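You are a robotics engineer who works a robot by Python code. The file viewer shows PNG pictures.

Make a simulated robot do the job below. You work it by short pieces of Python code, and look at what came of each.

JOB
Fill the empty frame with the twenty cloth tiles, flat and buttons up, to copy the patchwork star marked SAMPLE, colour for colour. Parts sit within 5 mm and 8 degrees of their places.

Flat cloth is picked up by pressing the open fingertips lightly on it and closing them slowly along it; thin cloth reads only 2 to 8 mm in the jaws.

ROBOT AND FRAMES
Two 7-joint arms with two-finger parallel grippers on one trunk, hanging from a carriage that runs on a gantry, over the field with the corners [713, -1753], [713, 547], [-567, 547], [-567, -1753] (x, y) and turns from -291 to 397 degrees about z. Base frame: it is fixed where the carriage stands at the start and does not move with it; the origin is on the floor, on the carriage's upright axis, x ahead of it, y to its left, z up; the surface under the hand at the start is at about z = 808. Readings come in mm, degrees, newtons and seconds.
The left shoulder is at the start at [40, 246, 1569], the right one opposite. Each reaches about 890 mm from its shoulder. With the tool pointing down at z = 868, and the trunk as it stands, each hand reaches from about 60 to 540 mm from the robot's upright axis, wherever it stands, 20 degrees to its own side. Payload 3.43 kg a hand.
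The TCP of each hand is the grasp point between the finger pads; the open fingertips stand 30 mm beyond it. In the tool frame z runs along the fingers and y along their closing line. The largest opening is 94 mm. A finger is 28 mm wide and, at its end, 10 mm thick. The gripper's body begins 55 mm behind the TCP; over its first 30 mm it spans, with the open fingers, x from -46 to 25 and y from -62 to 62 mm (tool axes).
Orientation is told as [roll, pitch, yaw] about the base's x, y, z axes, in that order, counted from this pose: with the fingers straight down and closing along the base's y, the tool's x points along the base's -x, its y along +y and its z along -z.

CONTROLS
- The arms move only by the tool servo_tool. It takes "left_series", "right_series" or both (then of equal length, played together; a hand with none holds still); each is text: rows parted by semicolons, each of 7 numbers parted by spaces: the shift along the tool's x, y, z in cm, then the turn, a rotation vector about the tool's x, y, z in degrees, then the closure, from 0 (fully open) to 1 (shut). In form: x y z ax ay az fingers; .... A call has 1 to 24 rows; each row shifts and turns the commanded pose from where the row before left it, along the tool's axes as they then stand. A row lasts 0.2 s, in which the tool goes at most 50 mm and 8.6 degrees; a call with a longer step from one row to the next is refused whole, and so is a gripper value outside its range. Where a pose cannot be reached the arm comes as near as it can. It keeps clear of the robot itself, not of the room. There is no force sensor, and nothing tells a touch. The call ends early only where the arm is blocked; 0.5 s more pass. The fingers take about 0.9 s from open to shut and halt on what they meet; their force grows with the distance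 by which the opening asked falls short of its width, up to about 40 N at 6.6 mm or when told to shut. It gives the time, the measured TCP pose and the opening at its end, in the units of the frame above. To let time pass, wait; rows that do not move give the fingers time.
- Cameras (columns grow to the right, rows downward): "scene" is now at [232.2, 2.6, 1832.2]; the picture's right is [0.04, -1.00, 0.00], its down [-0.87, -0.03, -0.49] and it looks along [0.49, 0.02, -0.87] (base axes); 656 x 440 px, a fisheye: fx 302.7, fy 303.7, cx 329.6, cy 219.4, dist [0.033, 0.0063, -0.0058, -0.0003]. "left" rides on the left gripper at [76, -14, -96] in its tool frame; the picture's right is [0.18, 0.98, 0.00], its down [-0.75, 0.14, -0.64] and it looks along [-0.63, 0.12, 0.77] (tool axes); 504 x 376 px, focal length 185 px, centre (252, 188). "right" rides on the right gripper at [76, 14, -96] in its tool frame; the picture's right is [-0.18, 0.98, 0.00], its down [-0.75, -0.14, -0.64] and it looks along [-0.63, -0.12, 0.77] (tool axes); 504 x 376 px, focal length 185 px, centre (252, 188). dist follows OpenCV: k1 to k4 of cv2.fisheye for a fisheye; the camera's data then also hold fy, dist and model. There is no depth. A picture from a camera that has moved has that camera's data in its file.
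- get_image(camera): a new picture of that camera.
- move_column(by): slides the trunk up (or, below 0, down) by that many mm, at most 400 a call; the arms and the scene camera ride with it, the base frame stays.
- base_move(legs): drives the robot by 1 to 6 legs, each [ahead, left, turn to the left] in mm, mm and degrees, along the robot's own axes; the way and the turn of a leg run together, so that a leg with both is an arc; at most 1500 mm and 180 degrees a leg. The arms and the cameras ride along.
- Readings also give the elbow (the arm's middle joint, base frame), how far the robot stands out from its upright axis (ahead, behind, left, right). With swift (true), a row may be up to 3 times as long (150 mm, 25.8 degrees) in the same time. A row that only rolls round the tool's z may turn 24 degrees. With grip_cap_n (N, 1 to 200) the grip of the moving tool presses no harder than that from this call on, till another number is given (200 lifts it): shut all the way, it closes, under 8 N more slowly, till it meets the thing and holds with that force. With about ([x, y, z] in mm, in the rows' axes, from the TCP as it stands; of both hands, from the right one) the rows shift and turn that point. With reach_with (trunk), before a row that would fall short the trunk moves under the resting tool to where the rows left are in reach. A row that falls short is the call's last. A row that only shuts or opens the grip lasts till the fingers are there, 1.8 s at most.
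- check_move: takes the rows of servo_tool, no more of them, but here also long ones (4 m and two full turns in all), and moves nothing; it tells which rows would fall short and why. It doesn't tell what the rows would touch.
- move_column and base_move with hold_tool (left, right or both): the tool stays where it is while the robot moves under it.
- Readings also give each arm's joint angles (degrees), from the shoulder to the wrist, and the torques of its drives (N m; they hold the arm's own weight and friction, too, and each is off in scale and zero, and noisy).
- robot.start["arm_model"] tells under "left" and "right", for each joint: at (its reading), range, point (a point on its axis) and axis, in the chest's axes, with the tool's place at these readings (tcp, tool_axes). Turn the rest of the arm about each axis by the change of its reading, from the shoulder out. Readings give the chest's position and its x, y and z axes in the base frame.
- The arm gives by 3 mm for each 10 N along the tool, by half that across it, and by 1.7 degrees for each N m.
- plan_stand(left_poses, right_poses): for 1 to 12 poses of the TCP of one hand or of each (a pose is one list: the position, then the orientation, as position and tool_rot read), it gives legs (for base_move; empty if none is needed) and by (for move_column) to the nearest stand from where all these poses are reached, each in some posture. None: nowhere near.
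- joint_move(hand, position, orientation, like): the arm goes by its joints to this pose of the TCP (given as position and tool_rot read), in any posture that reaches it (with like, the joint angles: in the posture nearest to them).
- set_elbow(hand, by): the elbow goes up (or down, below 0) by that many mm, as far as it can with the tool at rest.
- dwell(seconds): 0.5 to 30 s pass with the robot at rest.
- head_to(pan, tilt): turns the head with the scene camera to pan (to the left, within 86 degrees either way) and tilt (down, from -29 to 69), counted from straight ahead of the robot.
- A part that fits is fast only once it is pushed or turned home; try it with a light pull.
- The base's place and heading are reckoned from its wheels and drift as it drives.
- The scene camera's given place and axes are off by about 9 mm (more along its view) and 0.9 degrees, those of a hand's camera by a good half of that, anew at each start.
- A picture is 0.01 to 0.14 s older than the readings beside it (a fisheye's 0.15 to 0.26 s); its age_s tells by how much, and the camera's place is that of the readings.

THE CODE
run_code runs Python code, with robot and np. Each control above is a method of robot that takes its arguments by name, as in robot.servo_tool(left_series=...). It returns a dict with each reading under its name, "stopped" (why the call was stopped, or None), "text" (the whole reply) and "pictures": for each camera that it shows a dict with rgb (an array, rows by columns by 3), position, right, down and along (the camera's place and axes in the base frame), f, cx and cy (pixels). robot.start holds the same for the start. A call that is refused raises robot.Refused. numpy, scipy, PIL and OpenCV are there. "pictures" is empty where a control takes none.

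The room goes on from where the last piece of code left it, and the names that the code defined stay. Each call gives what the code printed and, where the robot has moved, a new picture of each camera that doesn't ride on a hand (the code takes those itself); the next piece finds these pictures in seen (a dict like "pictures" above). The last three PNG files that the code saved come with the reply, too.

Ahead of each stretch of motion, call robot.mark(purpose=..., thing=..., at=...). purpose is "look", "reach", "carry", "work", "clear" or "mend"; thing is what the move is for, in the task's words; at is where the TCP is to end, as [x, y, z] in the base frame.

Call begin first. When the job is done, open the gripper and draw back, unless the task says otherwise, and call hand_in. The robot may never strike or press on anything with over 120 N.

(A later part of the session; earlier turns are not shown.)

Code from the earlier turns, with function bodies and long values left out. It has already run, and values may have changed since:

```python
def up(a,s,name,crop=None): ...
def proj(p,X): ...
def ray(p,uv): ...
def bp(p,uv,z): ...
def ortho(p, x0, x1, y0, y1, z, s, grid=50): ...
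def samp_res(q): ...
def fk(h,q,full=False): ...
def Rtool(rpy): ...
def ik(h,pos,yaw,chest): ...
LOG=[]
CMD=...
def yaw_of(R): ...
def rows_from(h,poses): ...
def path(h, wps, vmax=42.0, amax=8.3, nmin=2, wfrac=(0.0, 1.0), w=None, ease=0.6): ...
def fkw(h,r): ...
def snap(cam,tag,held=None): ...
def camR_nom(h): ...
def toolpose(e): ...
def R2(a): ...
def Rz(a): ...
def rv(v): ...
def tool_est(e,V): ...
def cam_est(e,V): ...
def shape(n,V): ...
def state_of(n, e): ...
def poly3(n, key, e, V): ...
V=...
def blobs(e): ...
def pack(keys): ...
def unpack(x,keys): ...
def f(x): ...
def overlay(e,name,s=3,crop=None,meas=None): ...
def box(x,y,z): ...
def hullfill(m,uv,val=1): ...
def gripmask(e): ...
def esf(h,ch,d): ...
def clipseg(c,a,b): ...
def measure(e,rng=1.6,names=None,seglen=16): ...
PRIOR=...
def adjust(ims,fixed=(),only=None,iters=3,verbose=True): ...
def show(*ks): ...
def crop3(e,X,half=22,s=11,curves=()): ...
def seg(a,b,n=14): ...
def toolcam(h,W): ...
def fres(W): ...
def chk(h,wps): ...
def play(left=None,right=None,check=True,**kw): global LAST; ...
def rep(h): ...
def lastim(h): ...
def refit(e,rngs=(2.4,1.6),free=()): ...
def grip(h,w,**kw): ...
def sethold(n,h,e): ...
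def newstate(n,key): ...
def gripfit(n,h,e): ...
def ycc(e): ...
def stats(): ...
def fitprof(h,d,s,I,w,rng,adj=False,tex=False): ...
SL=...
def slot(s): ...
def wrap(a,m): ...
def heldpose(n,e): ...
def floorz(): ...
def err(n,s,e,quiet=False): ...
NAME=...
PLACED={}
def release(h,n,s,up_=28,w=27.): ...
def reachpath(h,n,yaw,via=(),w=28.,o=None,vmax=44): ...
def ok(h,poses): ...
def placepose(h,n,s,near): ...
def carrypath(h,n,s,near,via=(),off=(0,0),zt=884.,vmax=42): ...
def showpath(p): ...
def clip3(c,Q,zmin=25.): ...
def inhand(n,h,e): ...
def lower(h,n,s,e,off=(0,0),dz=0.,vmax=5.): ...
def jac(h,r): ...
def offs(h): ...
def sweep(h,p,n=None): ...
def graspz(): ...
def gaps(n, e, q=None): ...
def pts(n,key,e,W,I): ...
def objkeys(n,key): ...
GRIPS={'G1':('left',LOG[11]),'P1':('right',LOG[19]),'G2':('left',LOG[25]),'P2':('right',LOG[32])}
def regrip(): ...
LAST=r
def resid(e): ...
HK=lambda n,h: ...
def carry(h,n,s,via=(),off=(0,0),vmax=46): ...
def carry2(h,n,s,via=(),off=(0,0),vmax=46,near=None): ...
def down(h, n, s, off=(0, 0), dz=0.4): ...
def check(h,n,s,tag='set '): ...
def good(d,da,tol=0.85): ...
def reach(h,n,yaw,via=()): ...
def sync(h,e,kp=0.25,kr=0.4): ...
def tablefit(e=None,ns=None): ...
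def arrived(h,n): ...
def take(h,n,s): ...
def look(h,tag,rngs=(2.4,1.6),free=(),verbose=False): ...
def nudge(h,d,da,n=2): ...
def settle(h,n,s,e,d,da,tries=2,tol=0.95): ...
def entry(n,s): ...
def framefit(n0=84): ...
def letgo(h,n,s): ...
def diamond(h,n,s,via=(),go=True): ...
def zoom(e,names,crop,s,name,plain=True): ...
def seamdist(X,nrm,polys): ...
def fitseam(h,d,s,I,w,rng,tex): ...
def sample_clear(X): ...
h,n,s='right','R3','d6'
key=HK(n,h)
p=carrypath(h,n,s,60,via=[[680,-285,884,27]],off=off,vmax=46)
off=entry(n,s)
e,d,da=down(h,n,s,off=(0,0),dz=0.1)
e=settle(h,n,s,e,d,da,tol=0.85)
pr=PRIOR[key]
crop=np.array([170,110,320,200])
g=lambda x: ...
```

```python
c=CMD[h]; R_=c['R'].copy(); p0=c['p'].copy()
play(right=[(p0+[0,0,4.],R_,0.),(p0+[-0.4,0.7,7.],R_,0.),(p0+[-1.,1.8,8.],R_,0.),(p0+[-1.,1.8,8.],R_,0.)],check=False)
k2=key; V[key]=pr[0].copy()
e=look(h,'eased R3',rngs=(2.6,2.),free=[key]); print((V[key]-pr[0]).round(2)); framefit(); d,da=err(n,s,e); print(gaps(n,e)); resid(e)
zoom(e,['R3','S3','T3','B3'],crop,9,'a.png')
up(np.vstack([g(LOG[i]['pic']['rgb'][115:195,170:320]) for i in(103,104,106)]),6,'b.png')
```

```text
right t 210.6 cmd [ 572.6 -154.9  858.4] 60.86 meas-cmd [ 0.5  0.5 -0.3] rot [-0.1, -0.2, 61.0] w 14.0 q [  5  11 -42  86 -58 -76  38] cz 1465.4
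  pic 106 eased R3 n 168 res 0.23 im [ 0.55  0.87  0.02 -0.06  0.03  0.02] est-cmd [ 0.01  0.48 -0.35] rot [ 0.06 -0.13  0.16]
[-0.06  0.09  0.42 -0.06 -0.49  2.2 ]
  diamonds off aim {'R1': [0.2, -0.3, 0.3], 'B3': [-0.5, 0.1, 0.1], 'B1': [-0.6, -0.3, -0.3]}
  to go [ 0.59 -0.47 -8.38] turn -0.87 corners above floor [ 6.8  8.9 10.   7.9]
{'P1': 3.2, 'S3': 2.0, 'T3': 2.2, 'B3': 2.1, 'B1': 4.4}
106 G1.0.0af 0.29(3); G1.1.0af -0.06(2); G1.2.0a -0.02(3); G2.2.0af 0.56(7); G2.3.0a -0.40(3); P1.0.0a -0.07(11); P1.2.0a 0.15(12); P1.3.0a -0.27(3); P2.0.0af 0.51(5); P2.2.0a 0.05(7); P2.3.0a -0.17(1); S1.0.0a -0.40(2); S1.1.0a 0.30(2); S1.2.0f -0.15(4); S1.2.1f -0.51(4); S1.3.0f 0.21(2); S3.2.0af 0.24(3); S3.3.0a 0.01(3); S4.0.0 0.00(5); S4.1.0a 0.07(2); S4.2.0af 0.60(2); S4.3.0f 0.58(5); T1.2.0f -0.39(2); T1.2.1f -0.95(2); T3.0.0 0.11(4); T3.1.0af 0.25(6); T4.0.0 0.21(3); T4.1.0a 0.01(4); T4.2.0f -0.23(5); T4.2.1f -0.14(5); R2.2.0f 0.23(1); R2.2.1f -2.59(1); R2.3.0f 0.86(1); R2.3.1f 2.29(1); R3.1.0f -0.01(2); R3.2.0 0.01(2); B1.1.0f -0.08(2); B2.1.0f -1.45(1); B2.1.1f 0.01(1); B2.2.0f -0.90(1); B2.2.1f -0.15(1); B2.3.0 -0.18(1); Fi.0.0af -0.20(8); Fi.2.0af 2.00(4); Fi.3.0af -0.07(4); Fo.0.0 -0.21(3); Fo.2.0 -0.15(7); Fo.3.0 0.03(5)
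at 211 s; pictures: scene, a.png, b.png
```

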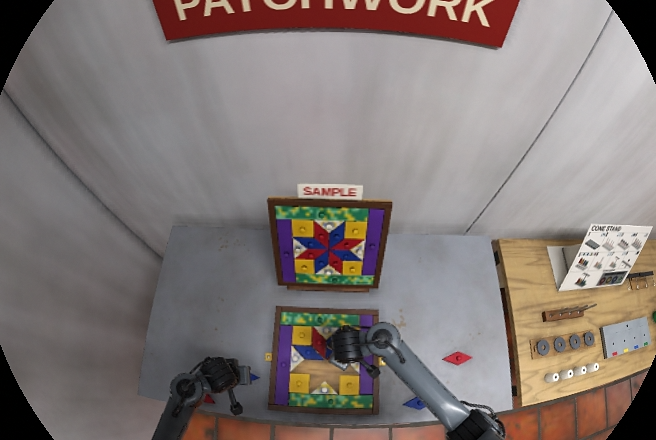

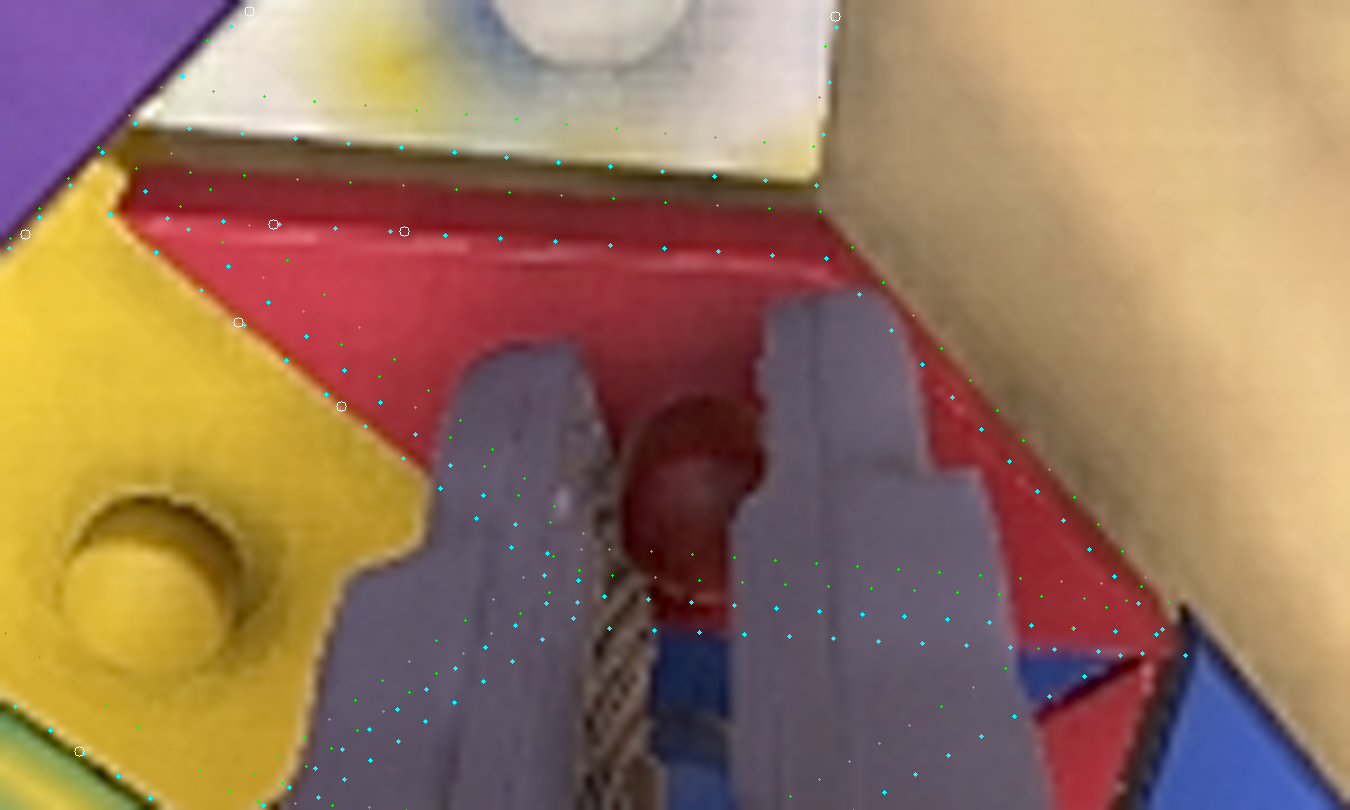

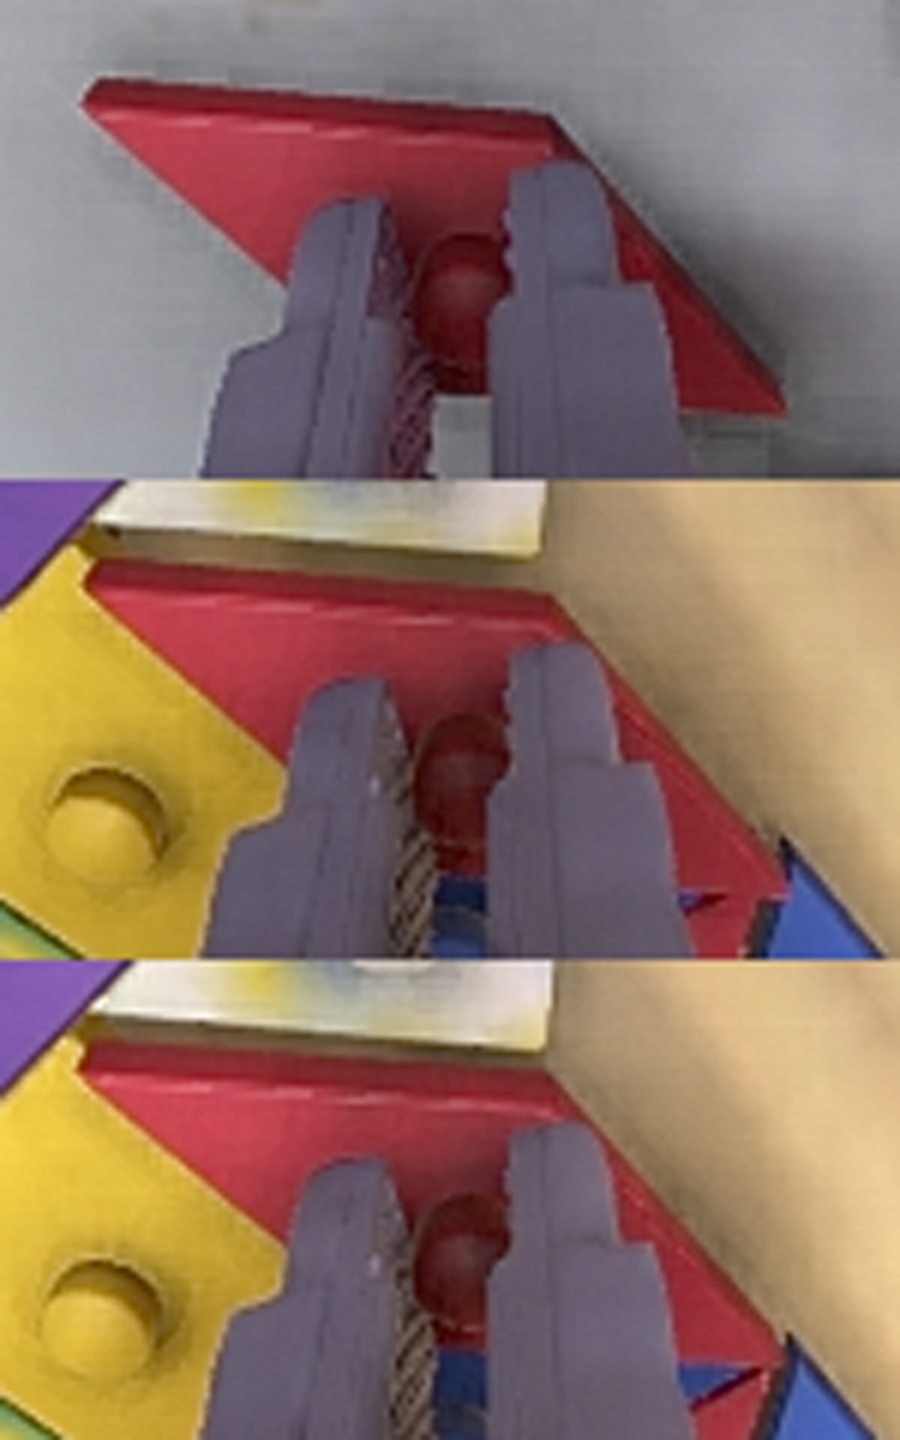

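```python
robot.mark(purpose='carry',thing=NAME['R'],at=[*slot('d6')[:2].round(1).tolist(),850.])
PRIOR[key]=(V[key].copy(),[.3,.3,.4,.2,.5,.7])
c=CMD[h]; R_=Rz(-0.5)@c['R']; p0=c['p'].copy()
play(right=[(p0+[-0.4,0.4,-z],R_,0.) for z in(1.,2.2,3.4,4.6)],check=False)
e,d,da=check(h,n,s,'mid '); print(LAST['right_joint torques'])
zoom(e,['R3','S3','T3','B3'],crop,9,'a.png')
```

```text
right t 211.7 cmd [ 572.2 -154.5  853.8] 60.36 meas-cmd [ 0.5  1.1 -1.1] rot [-0.1, -0.1, 60.5] w 14.0 q [  6  11 -43  85 -56 -75  38] cz 1465.4
  pic 107 mid R3 n 169 res 0.25 im [ 0.47  0.25  0.8  -0.01  0.02  0.  ] est-cmd [0.52 0.58 0.09] rot [ 0.08 -0.12  0.16]
  slip [-0.    0.01  0.02 -0.   -0.01  0.04]
  to go [ 0.49 -0.97 -4.22] turn -0.4 corners above floor [2.6 4.7 5.8 3.7]
  gaps {'P1': 3.5, 'S3': 2.3, 'T3': 2.7, 'R1': 4.1, 'B3': 1.8, 'B1': 3.7}
[9.63, -3.5, 2.58, 7.95, 0.25, 0.25, 0.01]
at 212 s; pictures: scene, a.png
```

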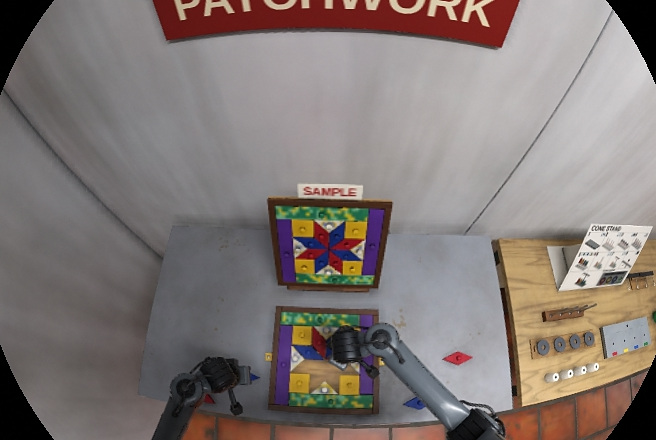

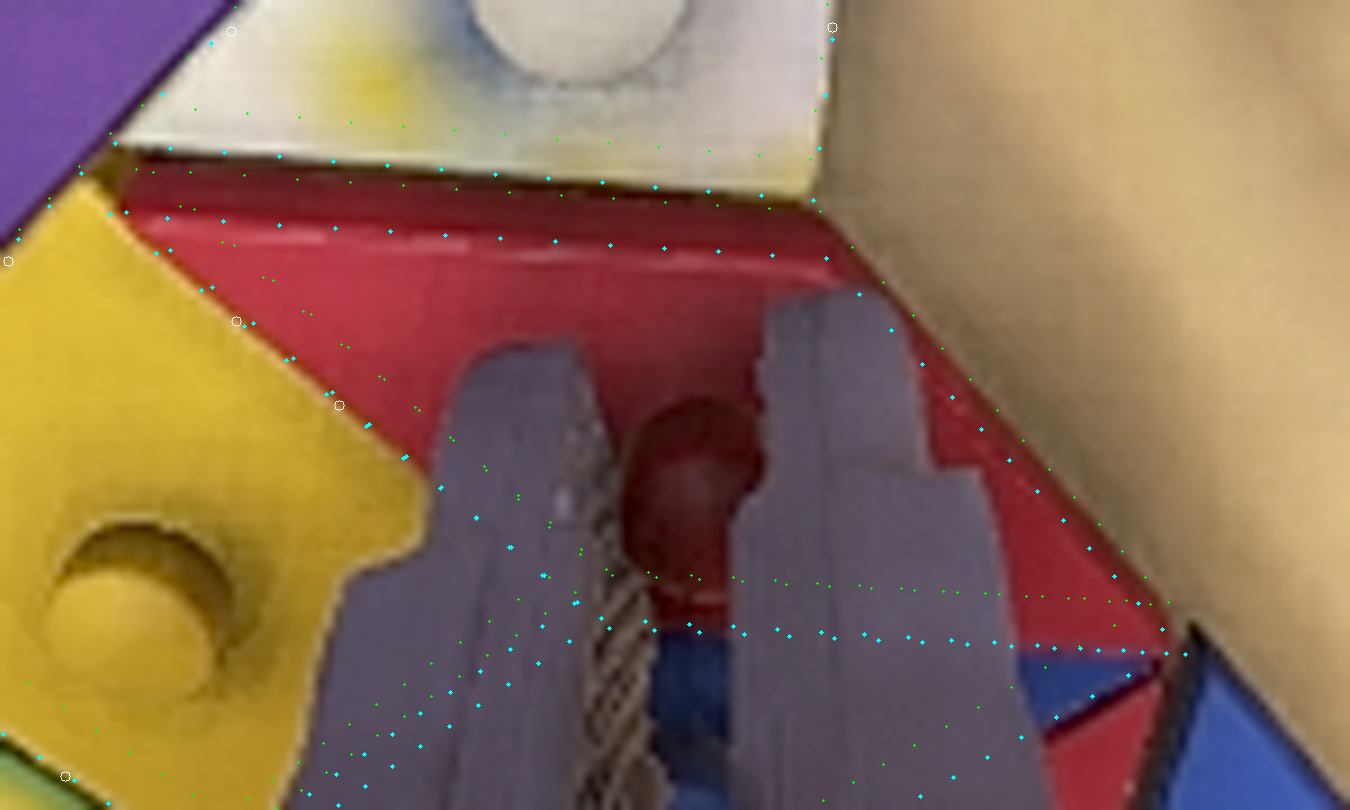

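```python
c=CMD[h]; R_=Rz(da)@c['R']; p0=c['p'].copy(); dd=np.r_[d[:2]*0.8,d[2]+0.5]
play(right=[(p0+dd*k,R_,0.) for k in(.35,.7,1,1)],check=False)
e,d,da=check(h,n,s); e=settle(h,n,s,e,d,da,tol=0.9)
overlay(e,'r.png',4,crop=(90,20,410,260),meas=e['meas'])
```

```text
right t 212.5 cmd [ 572.6 -155.3  850.1] 59.95 meas-cmd [-0.4  2.6  0.2] rot [0.0, -0.1, 60.1] w 14.0 q [  6  11 -44  85 -56 -75  38] cz 1465.5
  pic 108 set R3 n 168 res 0.25 im [ 0.71 -0.47  0.64 -0.06 -0.04 -0.1 ] est-cmd [-0.04  1.23  1.33] rot [ 0.12 -0.11  0.05]
  slip [ 0.25 -0.69  0.09  0.19 -0.29  0.3 ]
  to go [-0.1  -0.69 -1.93] turn 0.05 corners above floor [0.  2.4 3.8 1.4]
  gaps {'P1': 3.1, 'S3': 2.0, 'T3': 3.0, 'R1': 3.5, 'B3': 1.4, 'B1': 4.5}
  right t 213.2 cmd [ 572.5 -156.   848.4] 60.0 meas-cmd [0.7 1.7 0.1] rot [0.0, 0.1, 60.1] w 14.0 q [  6  11 -44  84 -55 -75  38] cz 1465.5
  pic 109 set R3 n 171 res 0.26 im [0.56 0.04 0.25 0.01 0.01 0.01] est-cmd [0.11 1.39 1.19] rot [-0.04  0.06  0.11]
  slip [ 0.24 -0.37 -0.04  0.12 -0.04  0.32]
  to go [ 0.3  -0.21  0.01] turn 0.05 corners above floor [-1.8  0.6  1.8 -0.7]
  gaps {'P1': 2.7, 'S3': 2.3, 'T3': 2.4, 'R1': 4.1, 'B3': 2.0}
  right t 215.0 cmd [ 572.5 -156.   876.4] 60.0 meas-cmd [0.6 1.8 1.1] rot [0.0, 0.1, 60.1] w 27.0 q [  2   8 -35  89 -64 -82  38] cz 1465.4
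  pic 110 left R3 n 187 res 0.2 im [ 0.11  0.04 -0.08  0.06 -0.09 -0.06] est-cmd [-0.04  1.    0.97] rot [ 0.01 -0.05  0.08]
  moved on release [-0.27  0.56 -0.73] off its aim [-0.56  0.77] -0.79 n 7
  diamonds off aim {'R1': [0.2, -0.3, 0.3], 'B3': [-0.5, 0.1, 0.1], 'B1': [-0.6, -0.3, -0.4], 'R3': [-0.5, 0.6, -0.5]}
  gaps {'P1': 2.5, 'S3': 2.6, 'T3': 2.0, 'R1': 3.9, 'B3': 1.9, 'B1': 4.4}
at 215 s; pictures: scene, r.png
```

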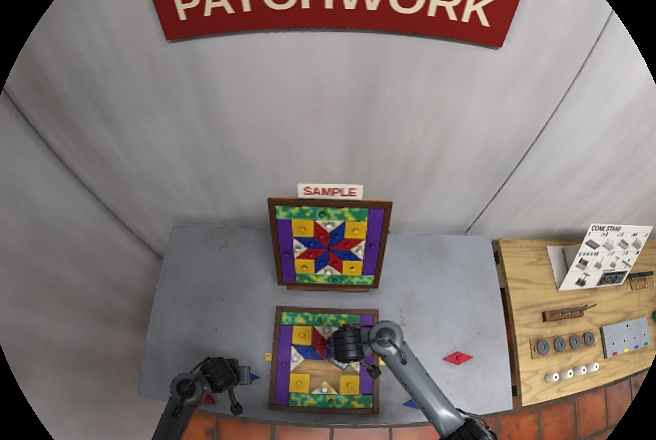

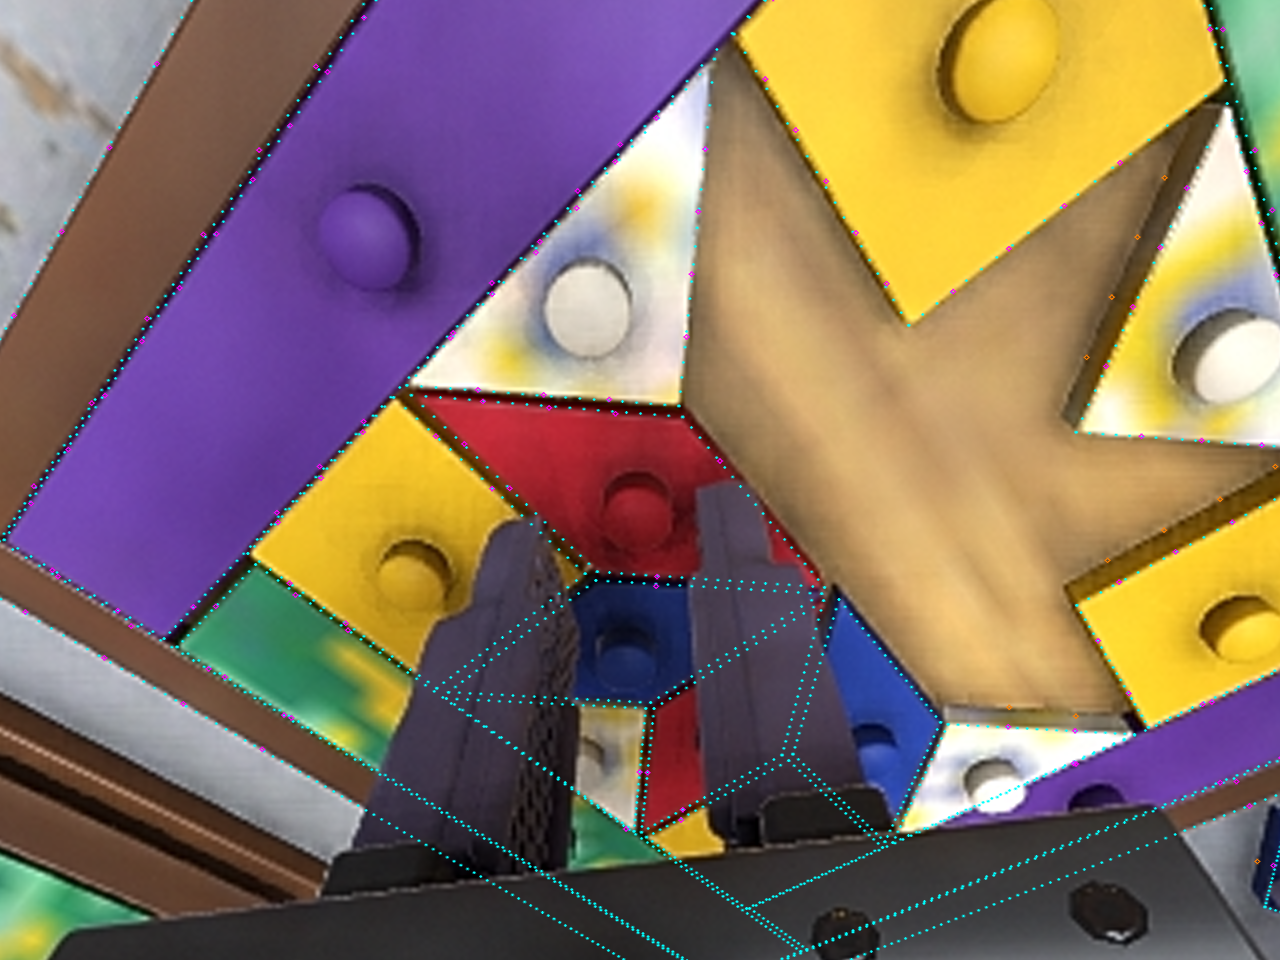

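```python
def sep(A,B):
    best=-1e9
    for P_,Q_ in((A,B),(B,A)):
        E=np.roll(P_,-1,0)-P_; Nn=np.c_[E[:,1],-E[:,0]]/np.linalg.norm(E,axis=1)[:,None]
        best=max(best,((Q_@Nn.T)-(P_*Nn).sum(1)).min(0).max())
    return best
SL0=dict(SL)
def replan():
    from scipy.optimize import minimize
    rem=[s for s in SL if s[0]=='d' and s not in PLACED.values()]; f=V['frame']; q=shape('R1',V)
    fixed=[(poly3(k,k+'@f',LOG[-1],V)[0][:,:2]-f[:2])@R2(f[2]) for k in PLACED]
    def polys(x): return [q@R2(SL0[s][2]+x[3*i+2]).T+np.array(SL0[s][:2])+x[3*i:3*i+2] for i,s in enumerate(rem)]
    P0_=polys(np.zeros(3*len(rem))); pairs=[(i,F) for i in range(len(rem)) for F in fixed if sep(P0_[i],F)<6]
    def G(x):
        P=polys(x); return np.array([sep(P[i],F) for i,F in pairs]+[sep(P[i],P[j]) for i in range(len(rem)) for j in range(i)])
    s_=minimize(lambda x:np.log(np.exp(-3*G(x)).sum())/3+0.02*(x**2).sum(),np.zeros(3*len(rem)),method='BFGS')
    for i,s in enumerate(rem): SL[s]=tuple(np.array(SL0[s])+s_.x[3*i:3*i+3])
    print('  plan',rem,s_.x.round(1),'least gap',G(s_.x).min().round(2))
replan()
def lowpass(h,n,s,off):
    # slow descent; a stop just above the neighbours unless the tile is already well lined up
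    e=lastim(h); off=np.array(off,float)
    for i in range(3):
        d,da=err(n,s,e,True); g_=min(gaps(n,e).values()); c=CMD[h]; p0=c['p'].copy(); hgt=-d[2]; lat=d[:2]+off
        if (g_>=1.7 and hgt<13.5) or (g_>=1.35 and hgt<10.5): break
        dz=min(0,9.6-hgt); R_=Rz(da)@c['R']
        play(**{h:[(p0+np.r_[lat*k,dz*k2],R_,0.) for k,k2 in((.7,.4),(1,.8),(1,1))]},check=False)
        e,d,da=check(h,n,s,'just above ')
    else:
        d,da=err(n,s,e,True); g_=min(gaps(n,e).values()); c=CMD[h]; p0=c['p'].copy(); hgt=-d[2]; lat=d[:2]+off
        assert g_>=1.2,g_
    R_=Rz(da)@c['R']; zs=np.linspace(hgt,0.1,int(np.ceil(hgt/2.4))+1)[1:]; rows=[]
    for z in zs:
        k=np.clip((6.-z)/5.,0,1); rows.append((p0+np.r_[lat*0.6*(1-k)+d[:2]*k,z-hgt],R_,0.))
    play(**{h:rows},check=False)
    return check(h,n,s,'low ')
def diamond(h,n,s,via=()):
    off=entry(n,s); take(h,n,s); GRIPS[n]=(h,lastim(h))
    e=carry2(h,n,s,via=via,off=off); framefit(); off=entry(n,s); d,da=err(n,s,e); print('  gaps',gaps(n,e))
    assert np.abs(V[HK(n,h)]-PRIOR[HK(n,h)][0]).max()<0.8
    e,d,da=lowpass(h,n,s,off)
    return settle(h,n,s,e,d,da,tol=0.75)
b=reach('right','R4',-10); overlay(b,'r.png',2,meas=b['meas'])
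e=diamond('left','B2','d5')
overlay(e,'l.png',4,crop=(90,20,410,260),meas=e['meas'])
```

```text
plan ['d2', 'd3', 'd4', 'd5'] [-0.4 -0.3 -0.2  0.2 -0.3 -0.3  0.7 -0.5  0.   0.1  0.2 -0.1] least gap 1.75
  right t 218.9 cmd [ 550.  -512.   839.9] -10.0 meas-cmd [1.6 0.3 1.1] rot [0.1, -0.1, -9.8] w 27.9 q [-17  16  19  90 -60 -67  52] cz 1464.3
  pic 111 at R4 n 11 res 0.04 im [ 0.   -0.   -0.03  0.   -0.   -0.  ] est-cmd [1.04 0.32 0.84] rot [ 0.06 -0.1   0.2 ]
  hand off the button [0.2 0.8 0.6] tile [ 550. -512.   89.] [0.05 0.11 0.07] n 11
  at aim {'P1': 2.1, 'S4': 2.7, 'T3': 2.0, 'B3': 4.0, 'B1': 3.2, 'R3': 2.1} entry ((np.float64(-0.5), np.float64(0.5)), {'P1': 2.6, 'S4': 2.2, 'T3': 2.7, 'B3': 4.4, 'B1': 2.5, 'R3': 2.6})
  left t 220.1 cmd [484.9 138.7 839.9] 10.0 meas-cmd [-0.4 -0.6  2.1] rot [0.1, 0.0, 10.0] w 14.2 q [-31  18  -5 106 -37 -69  60] cz 1464.3
  shift on closing [0.07 0.04 0.17] in hand [ -0.12  -0.06  83.45 -33.61   0.04  -0.02] n 18
  left t 223.6 cmd [ 531.4 -153.2  862.1] -16.11 meas-cmd [-1.8  0.6 -1.2] rot [-0.2, 0.0, -16.2] w 14.2 q [  0   5 -50  87 -28 -83  63] cz 1464.3
  pic 113 over B2 n 189 res 0.22 im [ 0.71  0.57  0.31 -0.08 -0.06 -0.09] est-cmd [-1.13  1.26 -0.48] rot [-0.19  0.01 -0.18]
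  slip [-0.14 -0.07 -0.06 -0.02  0.01  0.01]
  to go [  1.79  -1.61 -11.9 ] turn 0.24 corners above floor [11.8 11.9 12.  11.9]
  gaps {'P1': 3.8, 'S4': 0.7, 'T3': 4.4, 'B1': 3.1, 'R3': 3.9}
  diamonds off aim {'R1': [0.2, -0.3, 0.3], 'B3': [-0.5, 0.1, 0.1], 'B1': [-0.7, -0.5, -0.4], 'R3': [-0.5, 0.6, -0.5]}
  at aim {'P1': 2.1, 'S4': 2.7, 'T3': 2.0, 'B3': 4.0, 'B1': 3.1, 'R3': 2.1} entry ((np.float64(-0.5), np.float64(0.5)), {'P1': 2.6, 'S4': 2.2, 'T3': 2.7, 'B3': 4.4, 'B1': 2.4, 'R3': 2.6})
  to go [  1.79  -1.6  -11.89] turn 0.24 corners above floor [11.8 11.9 12.  11.9]
  gaps {'P1': 3.8, 'S4': 0.7, 'T3': 4.4, 'B1': 3.1, 'R3': 3.9}
  left t 224.5 cmd [ 532.7 -154.3  859.8] -15.87 meas-cmd [-0.5  0.1 -1.7] rot [-0.3, 0.1, -16.3] w 14.2 q [  1   4 -51  86 -28 -82  63] cz 1464.3
  pic 114 just above B2 n 187 res 0.2 im [-0.41 -0.79  0.35 -0.03 -0.07  0.02] est-cmd [-1.09 -0.77 -1.01] rot [-0.2   0.04 -0.41]
  slip [-0.02  0.01 -0.05 -0.02  0.01 -0.  ]
  to go [ 0.33  1.48 -9.08] turn 0.22 corners above floor [8.9 9.1 9.2 9.1]
  gaps {'P1': 0.7, 'S4': 2.2, 'T3': 1.2, 'B1': 4.1, 'R3': 2.4}
  left t 225.2 cmd [ 532.6 -152.3  859.8] -15.65 meas-cmd [-2.  -1.2 -0.9] rot [-0.3, 0.1, -15.7] w 14.2 q [  1   5 -51  86 -27 -82  63] cz 1464.3
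  pic 115 just above B2 n 180 res 0.19 im [ 0.16  0.24 -0.54 -0.07 -0.09 -0.03] est-cmd [-1.31 -0.98 -1.2 ] rot [-0.22  0.02 -0.13]
  slip [-0.13  0.07  0.01 -0.02  0.   -0.  ]
  to go [ 0.8  -0.35 -8.89] turn -0.33 corners above floor [8.7 8.9 9.  8.9]
  gaps {'P1': 2.3, 'S4': 2.1, 'T3': 2.6, 'B1': 2.6, 'R3': 2.8}
  left t 226.5 cmd [ 533.4 -152.6  851. ] -15.98 meas-cmd [-2.3  0.1 -1.2] rot [-0.2, 0.1, -15.8] w 14.2 q [  2   5 -52  84 -30 -80  66] cz 1463.8
  pic 116 low B2 n 193 res 0.2 im [ 0.25 -0.06  0.13 -0.03 -0.01 -0.02] est-cmd [-0.94 -0.35 -1.02] rot [-0.2   0.07  0.2 ]
  slip [ 0.02  0.04  0.13  0.   -0.01  0.  ]
  to go [-0.47 -0.57 -0.3 ] turn -0.46 corners above floor [0.1 0.3 0.5 0.3]
  gaps {'P1': 2.5, 'S4': 3.3, 'T3': 1.7, 'B3': 3.8, 'B1': 2.7, 'R3': 1.5}
  left t 228.2 cmd [ 533.4 -152.6  879. ] -15.98 meas-cmd [-1.8 -0.2 -0.5] rot [0.0, 0.1, -16.2] w 27.2 q [ -1   4 -48  90 -32 -86  65] cz 1463.8
  pic 117 left B2 n 202 res 0.2 im [-0.44  0.65 -0.01 -0.02 -0.07 -0.04] est-cmd [-2.17  0.45 -0.44] rot [ 0.09  0.02 -0.17]
  moved on release [-0.24  0.46 -0.57] off its aim [0.23 1.03] -0.11 n 10
  diamonds off aim {'R1': [0.3, -0.3, 0.3], 'B3': [-0.4, 0.1, 0.1], 'B1': [-0.7, -0.6, -0.4], 'R3': [-0.4, 0.5, -0.5], 'B2': [0.2, 0.9, 0.1]}
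  gaps {'P1': 3.0, 'S4': 2.9, 'T3': 2.5, 'B3': 3.8, 'B1': 2.5, 'R3': 1.9}
at 228 s; pictures: scene, r.png, l.png
```

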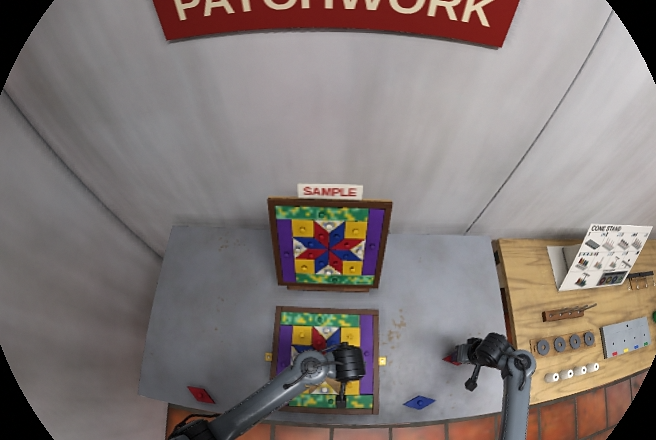

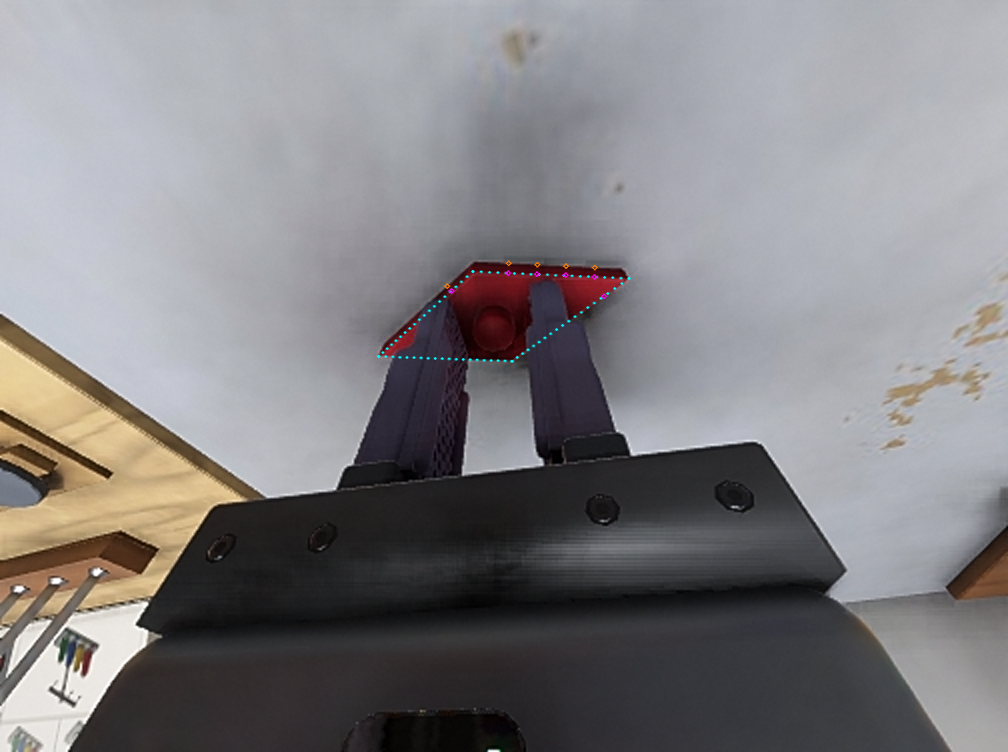

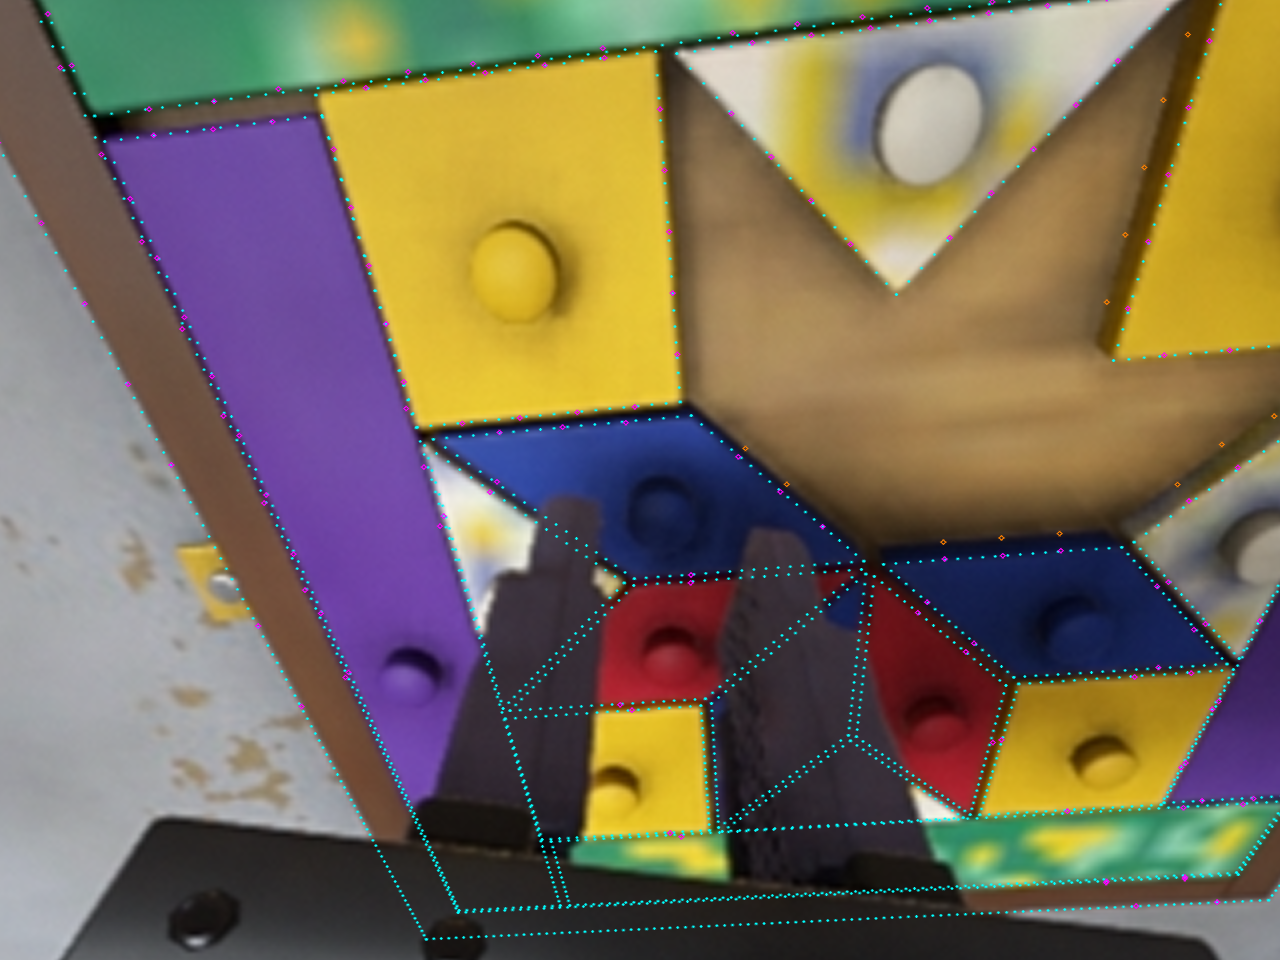

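```python
def replan(last='d3',bonus=0.9):
    from scipy.optimize import minimize
    rem=[s for s in SL if s[0]=='d' and s not in PLACED.values()]; f=V['frame']; q=shape('R1',V)
    fixed=[(poly3(k,k+'@f',LOG[-1],V)[0][:,:2]-f[:2])@R2(f[2]) for k in PLACED]
    def polys(x): return [q@R2(SL0[s][2]+x[3*i+2]).T+np.array(SL0[s][:2])+x[3*i:3*i+2] for i,s in enumerate(rem)]
    P0_=polys(np.zeros(3*len(rem))); pairs=[(i,F) for i in range(len(rem)) for F in fixed if sep(P0_[i],F)<6]
    def G(x):
        P=polys(x); return np.array([sep(P[i],F)+(0 if rem[i]==last else bonus) for i,F in pairs]+[sep(P[i],P[j])+(0 if last in(rem[i],rem[j]) else bonus) for i in range(len(rem)) for j in range(i)])
    s_=minimize(lambda x:np.log(np.exp(-3*G(x)).sum())/3+0.02*(x**2).sum(),np.zeros(3*len(rem)),method='BFGS')
    for i,s in enumerate(rem): SL[s]=tuple(np.array(SL0[s])+s_.x[3*i:3*i+3])
    print('  plan',rem,s_.x.round(1),'least gap',G(s_.x).min().round(2))
replan()
a=reach('left','R2',35); overlay(a,'l.png',2,meas=a['meas'])
e=diamond('right','R4','d2')
overlay(e,'r.png',4,crop=(90,20,410,260),meas=e['meas'])
```

```text
plan ['d2', 'd3', 'd4'] [-0.2  0.3  0.   0.4 -0.1 -0.   0.3 -0.5  0. ] least gap 2.41
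  left t 232.1 cmd [410.2 266.8 839.9] 35.0 meas-cmd [1.2 0.5 0.1] rot [0.0, -0.2, 35.1] w 27.1 q [-42  11  22 105 -46 -59  67] cz 1463.4
  pic 118 at R2 n 12 res 0.21 im [-0.    0.    0.03  0.    0.    0.  ] est-cmd [ 0.85 -0.07  0.36] rot [ 0.2  -0.15 -0.01]
  hand off the button [-0.1  0.1  0.4] tile [410.3 266.8  68.9] [0.05 0.11 0.08] n 12
  at aim {'P2': 1.9, 'S1': 2.5, 'T1': 2.0, 'B1': 1.8, 'R3': 2.8, 'B2': 4.3} entry ((np.float64(-0.5), np.float64(-0.5)), {'P2': 2.4, 'S1': 2.0, 'T1': 2.7, 'B1': 2.3, 'R3': 3.3, 'B2': 4.3})
  right t 233.4 cmd [ 550.  -512.   839.9] -10.0 meas-cmd [ 1.1 -0.   1.3] rot [0.2, 0.0, -9.8] w 14.1 q [-17  16  19  90 -60 -66  52] cz 1463.3
  shift on closing [-0.19  0.25 -0.08] in hand [ -0.85  -0.12  98.63 -32.97  -0.25   0.03] n 18
  right t 238.3 cmd [531.9 -51.9 861.4] 13.86 meas-cmd [-0.2  1.3 -3.6] rot [-0.1, -0.2, 13.8] w 14.1 q [  5   2 -54  81 -36 -81  75] cz 1463.3
  pic 120 over R4 n 201 res 0.25 im [ 1.25 -0.04  1.    0.01 -0.05  0.01] est-cmd [ 0.95  1.38 -2.54] rot [-0.12 -0.3  -0.02]
  slip [ 0.16 -0.14 -0.05  0.03 -0.    0.03]
  to go [-0.86 -0.67 -9.89] turn 0.08 corners above floor [ 9.5  9.8 10.3  9.9]
  gaps {'P2': 1.2, 'S1': 3.4, 'T1': 0.9, 'B1': 1.1, 'R3': 3.3}
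  diamonds off aim {'R1': [0.3, -0.3, 0.3], 'B3': [-0.4, 0.1, 0.1], 'B1': [-0.7, -0.6, -0.4], 'R3': [-0.4, 0.4, -0.4], 'B2': [0.2, 0.9, 0.1]}
  at aim {'P2': 1.9, 'S1': 2.5, 'T1': 2.0, 'B1': 1.8, 'R3': 2.8, 'B2': 4.3} entry ((np.float64(-0.5), np.float64(-0.5)), {'P2': 2.4, 'S1': 2.0, 'T1': 2.7, 'B1': 2.3, 'R3': 3.3, 'B2': 4.3})
  to go [-0.85 -0.67 -9.89] turn 0.08 corners above floor [ 9.5  9.8 10.3  9.9]
  gaps {'P2': 1.2, 'S1': 3.4, 'T1': 0.9, 'B1': 1.1, 'R3': 3.4}
  right t 239.0 cmd [530.6 -53.1 861.2] 13.94 meas-cmd [ 1.1  1.9 -2.6] rot [-0.1, -0.2, 13.8] w 14.1 q [  5   2 -54  82 -36 -81  76] cz 1463.3
  pic 121 just above R4 n 192 res 0.26 im [ 0.45 -0.29 -0.41 -0.01 -0.09  0.08] est-cmd [ 1.21  1.61 -2.55] rot [-0.1  -0.28 -0.07]
  slip [-0.47  0.61  0.13 -0.01  0.02 -0.02]
  to go [ 1.04 -0.33 -9.54] turn -0.14 corners above floor [9.2 9.5 9.9 9.6]
  gaps {'P2': 1.6, 'S1': 1.3, 'T1': 2.4, 'B1': 2.8, 'R3': 3.7}
  right t 239.7 cmd [531.1 -53.9 861.2] 13.8 meas-cmd [-0.3 -0.1 -2.2] rot [-0.1, -0.2, 13.8] w 14.1 q [  5   2 -54  82 -36 -81  75] cz 1463.3
  pic 122 just above R4 n 193 res 0.26 im [ 0.71  0.39  0.2   0.02 -0.07  0.08] est-cmd [ 0.21  0.81 -2.48] rot [-0.1  -0.28  0.09]
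  slip [-0.38  0.45 -0.17 -0.03  0.02 -0.02]
  to go [ 1.39  1.45 -9.6 ] turn 0.14 corners above floor [ 9.2  9.5 10.   9.7]
  gaps {'P2': 3.3, 'S1': 1.2, 'T1': 4.0, 'B1': 3.4, 'R3': 4.3, 'B2': 4.4}
  right t 240.4 cmd [532.  -53.  861.2] 13.94 meas-cmd [ 0.9  0.4 -2.1] rot [-0.1, -0.2, 13.8] w 14.1 q [  5   2 -54  82 -36 -81  75] cz 1463.3
  pic 123 just above R4 n 197 res 0.23 im [ 0.38 -0.15 -0.57  0.01 -0.09 -0.01] est-cmd [ 0.43 -0.02 -2.55] rot [-0.1  -0.29 -0.07]
  slip [ 0.03  0.   -0.02  0.02  0.    0.03]
  to go [-0.24  1.67 -9.58] turn 0.01 corners above floor [ 9.2  9.5 10.   9.6]
  gaps {'P2': 3.6, 'S1': 2.8, 'T1': 3.0, 'B3': 4.1, 'B1': 1.6, 'R3': 2.6, 'B2': 3.0}
  right t 241.6 cmd [531.8 -51.3 851.7] 13.95 meas-cmd [ 1.6  1.7 -2.2] rot [-0.1, -0.1, 13.8] w 14.1 q [  6   2 -56  80 -35 -79  75] cz 1463.3
  pic 124 low R4 n 191 res 0.23 im [ 0.75 -0.64  0.49  0.03 -0.06  0.03] est-cmd [ 1.47  0.95 -1.57] rot [-0.14 -0.24 -0.06]
  slip [ 0.16  0.11 -0.12  0.03  0.02 -0.01]
  to go [-1.09 -1.09 -1.09] turn 0.09 corners above floor [0.7 1.1 1.5 1.1]
  gaps {'P2': 0.8, 'S1': 3.7, 'T1': 0.4, 'B1': 0.8, 'R3': 3.9}
  right t 242.3 cmd [530.7 -52.4 850.8] 14.04 meas-cmd [ 2.1  1.6 -3.1] rot [0.0, -0.2, 13.8] w 14.1 q [  6   2 -56  80 -35 -79  75] cz 1463.3
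  pic 125 set R4 n 199 res 0.25 im [-0.16 -0.5   0.25  0.01 -0.1   0.03] est-cmd [ 1.74  0.73 -2.18] rot [-0.01 -0.33 -0.19]
  slip [ 0.15 -0.02  0.04  0.02 -0.    0.01]
  to go [-0.36  0.26  0.43] turn -0.03 corners above floor [-0.8 -0.5 -0.1 -0.3]
  gaps {'P2': 2.2, 'S1': 2.8, 'T1': 1.9, 'B1': 1.5, 'R3': 2.5, 'B2': 3.9}
  right t 244.0 cmd [530.7 -52.4 878.8] 14.04 meas-cmd [ 0.   1.4 -2. ] rot [0.0, -0.2, 13.8] w 27.2 q [  3   2 -52  85 -37 -85  74] cz 1463.3
  pic 126 left R4 n 211 res 0.23 im [ 0.19 -0.23 -0.04  0.05 -0.12  0.04] est-cmd [ 0.62  0.29 -1.65] rot [ 0.01 -0.31 -0.18]
  moved on release [-0.65 -0.64 -0.39] off its aim [-0.29 -0.9 ] -0.37 n 8
  diamonds off aim {'R1': [0.3, -0.3, 0.3], 'B3': [-0.2, 0.2, 0.1], 'B1': [-0.7, -0.6, -0.4], 'R3': [-0.3, 0.3, -0.3], 'B2': [0.2, 1.0, 0.1], 'R4': [-0.2, -0.7, -0.3]}
  gaps {'P2': 2.6, 'S1': 2.5, 'T1': 2.6, 'B1': 2.3, 'R3': 3.3, 'B2': 4.0}
at 244 s; pictures: scene, l.png, r.png
```

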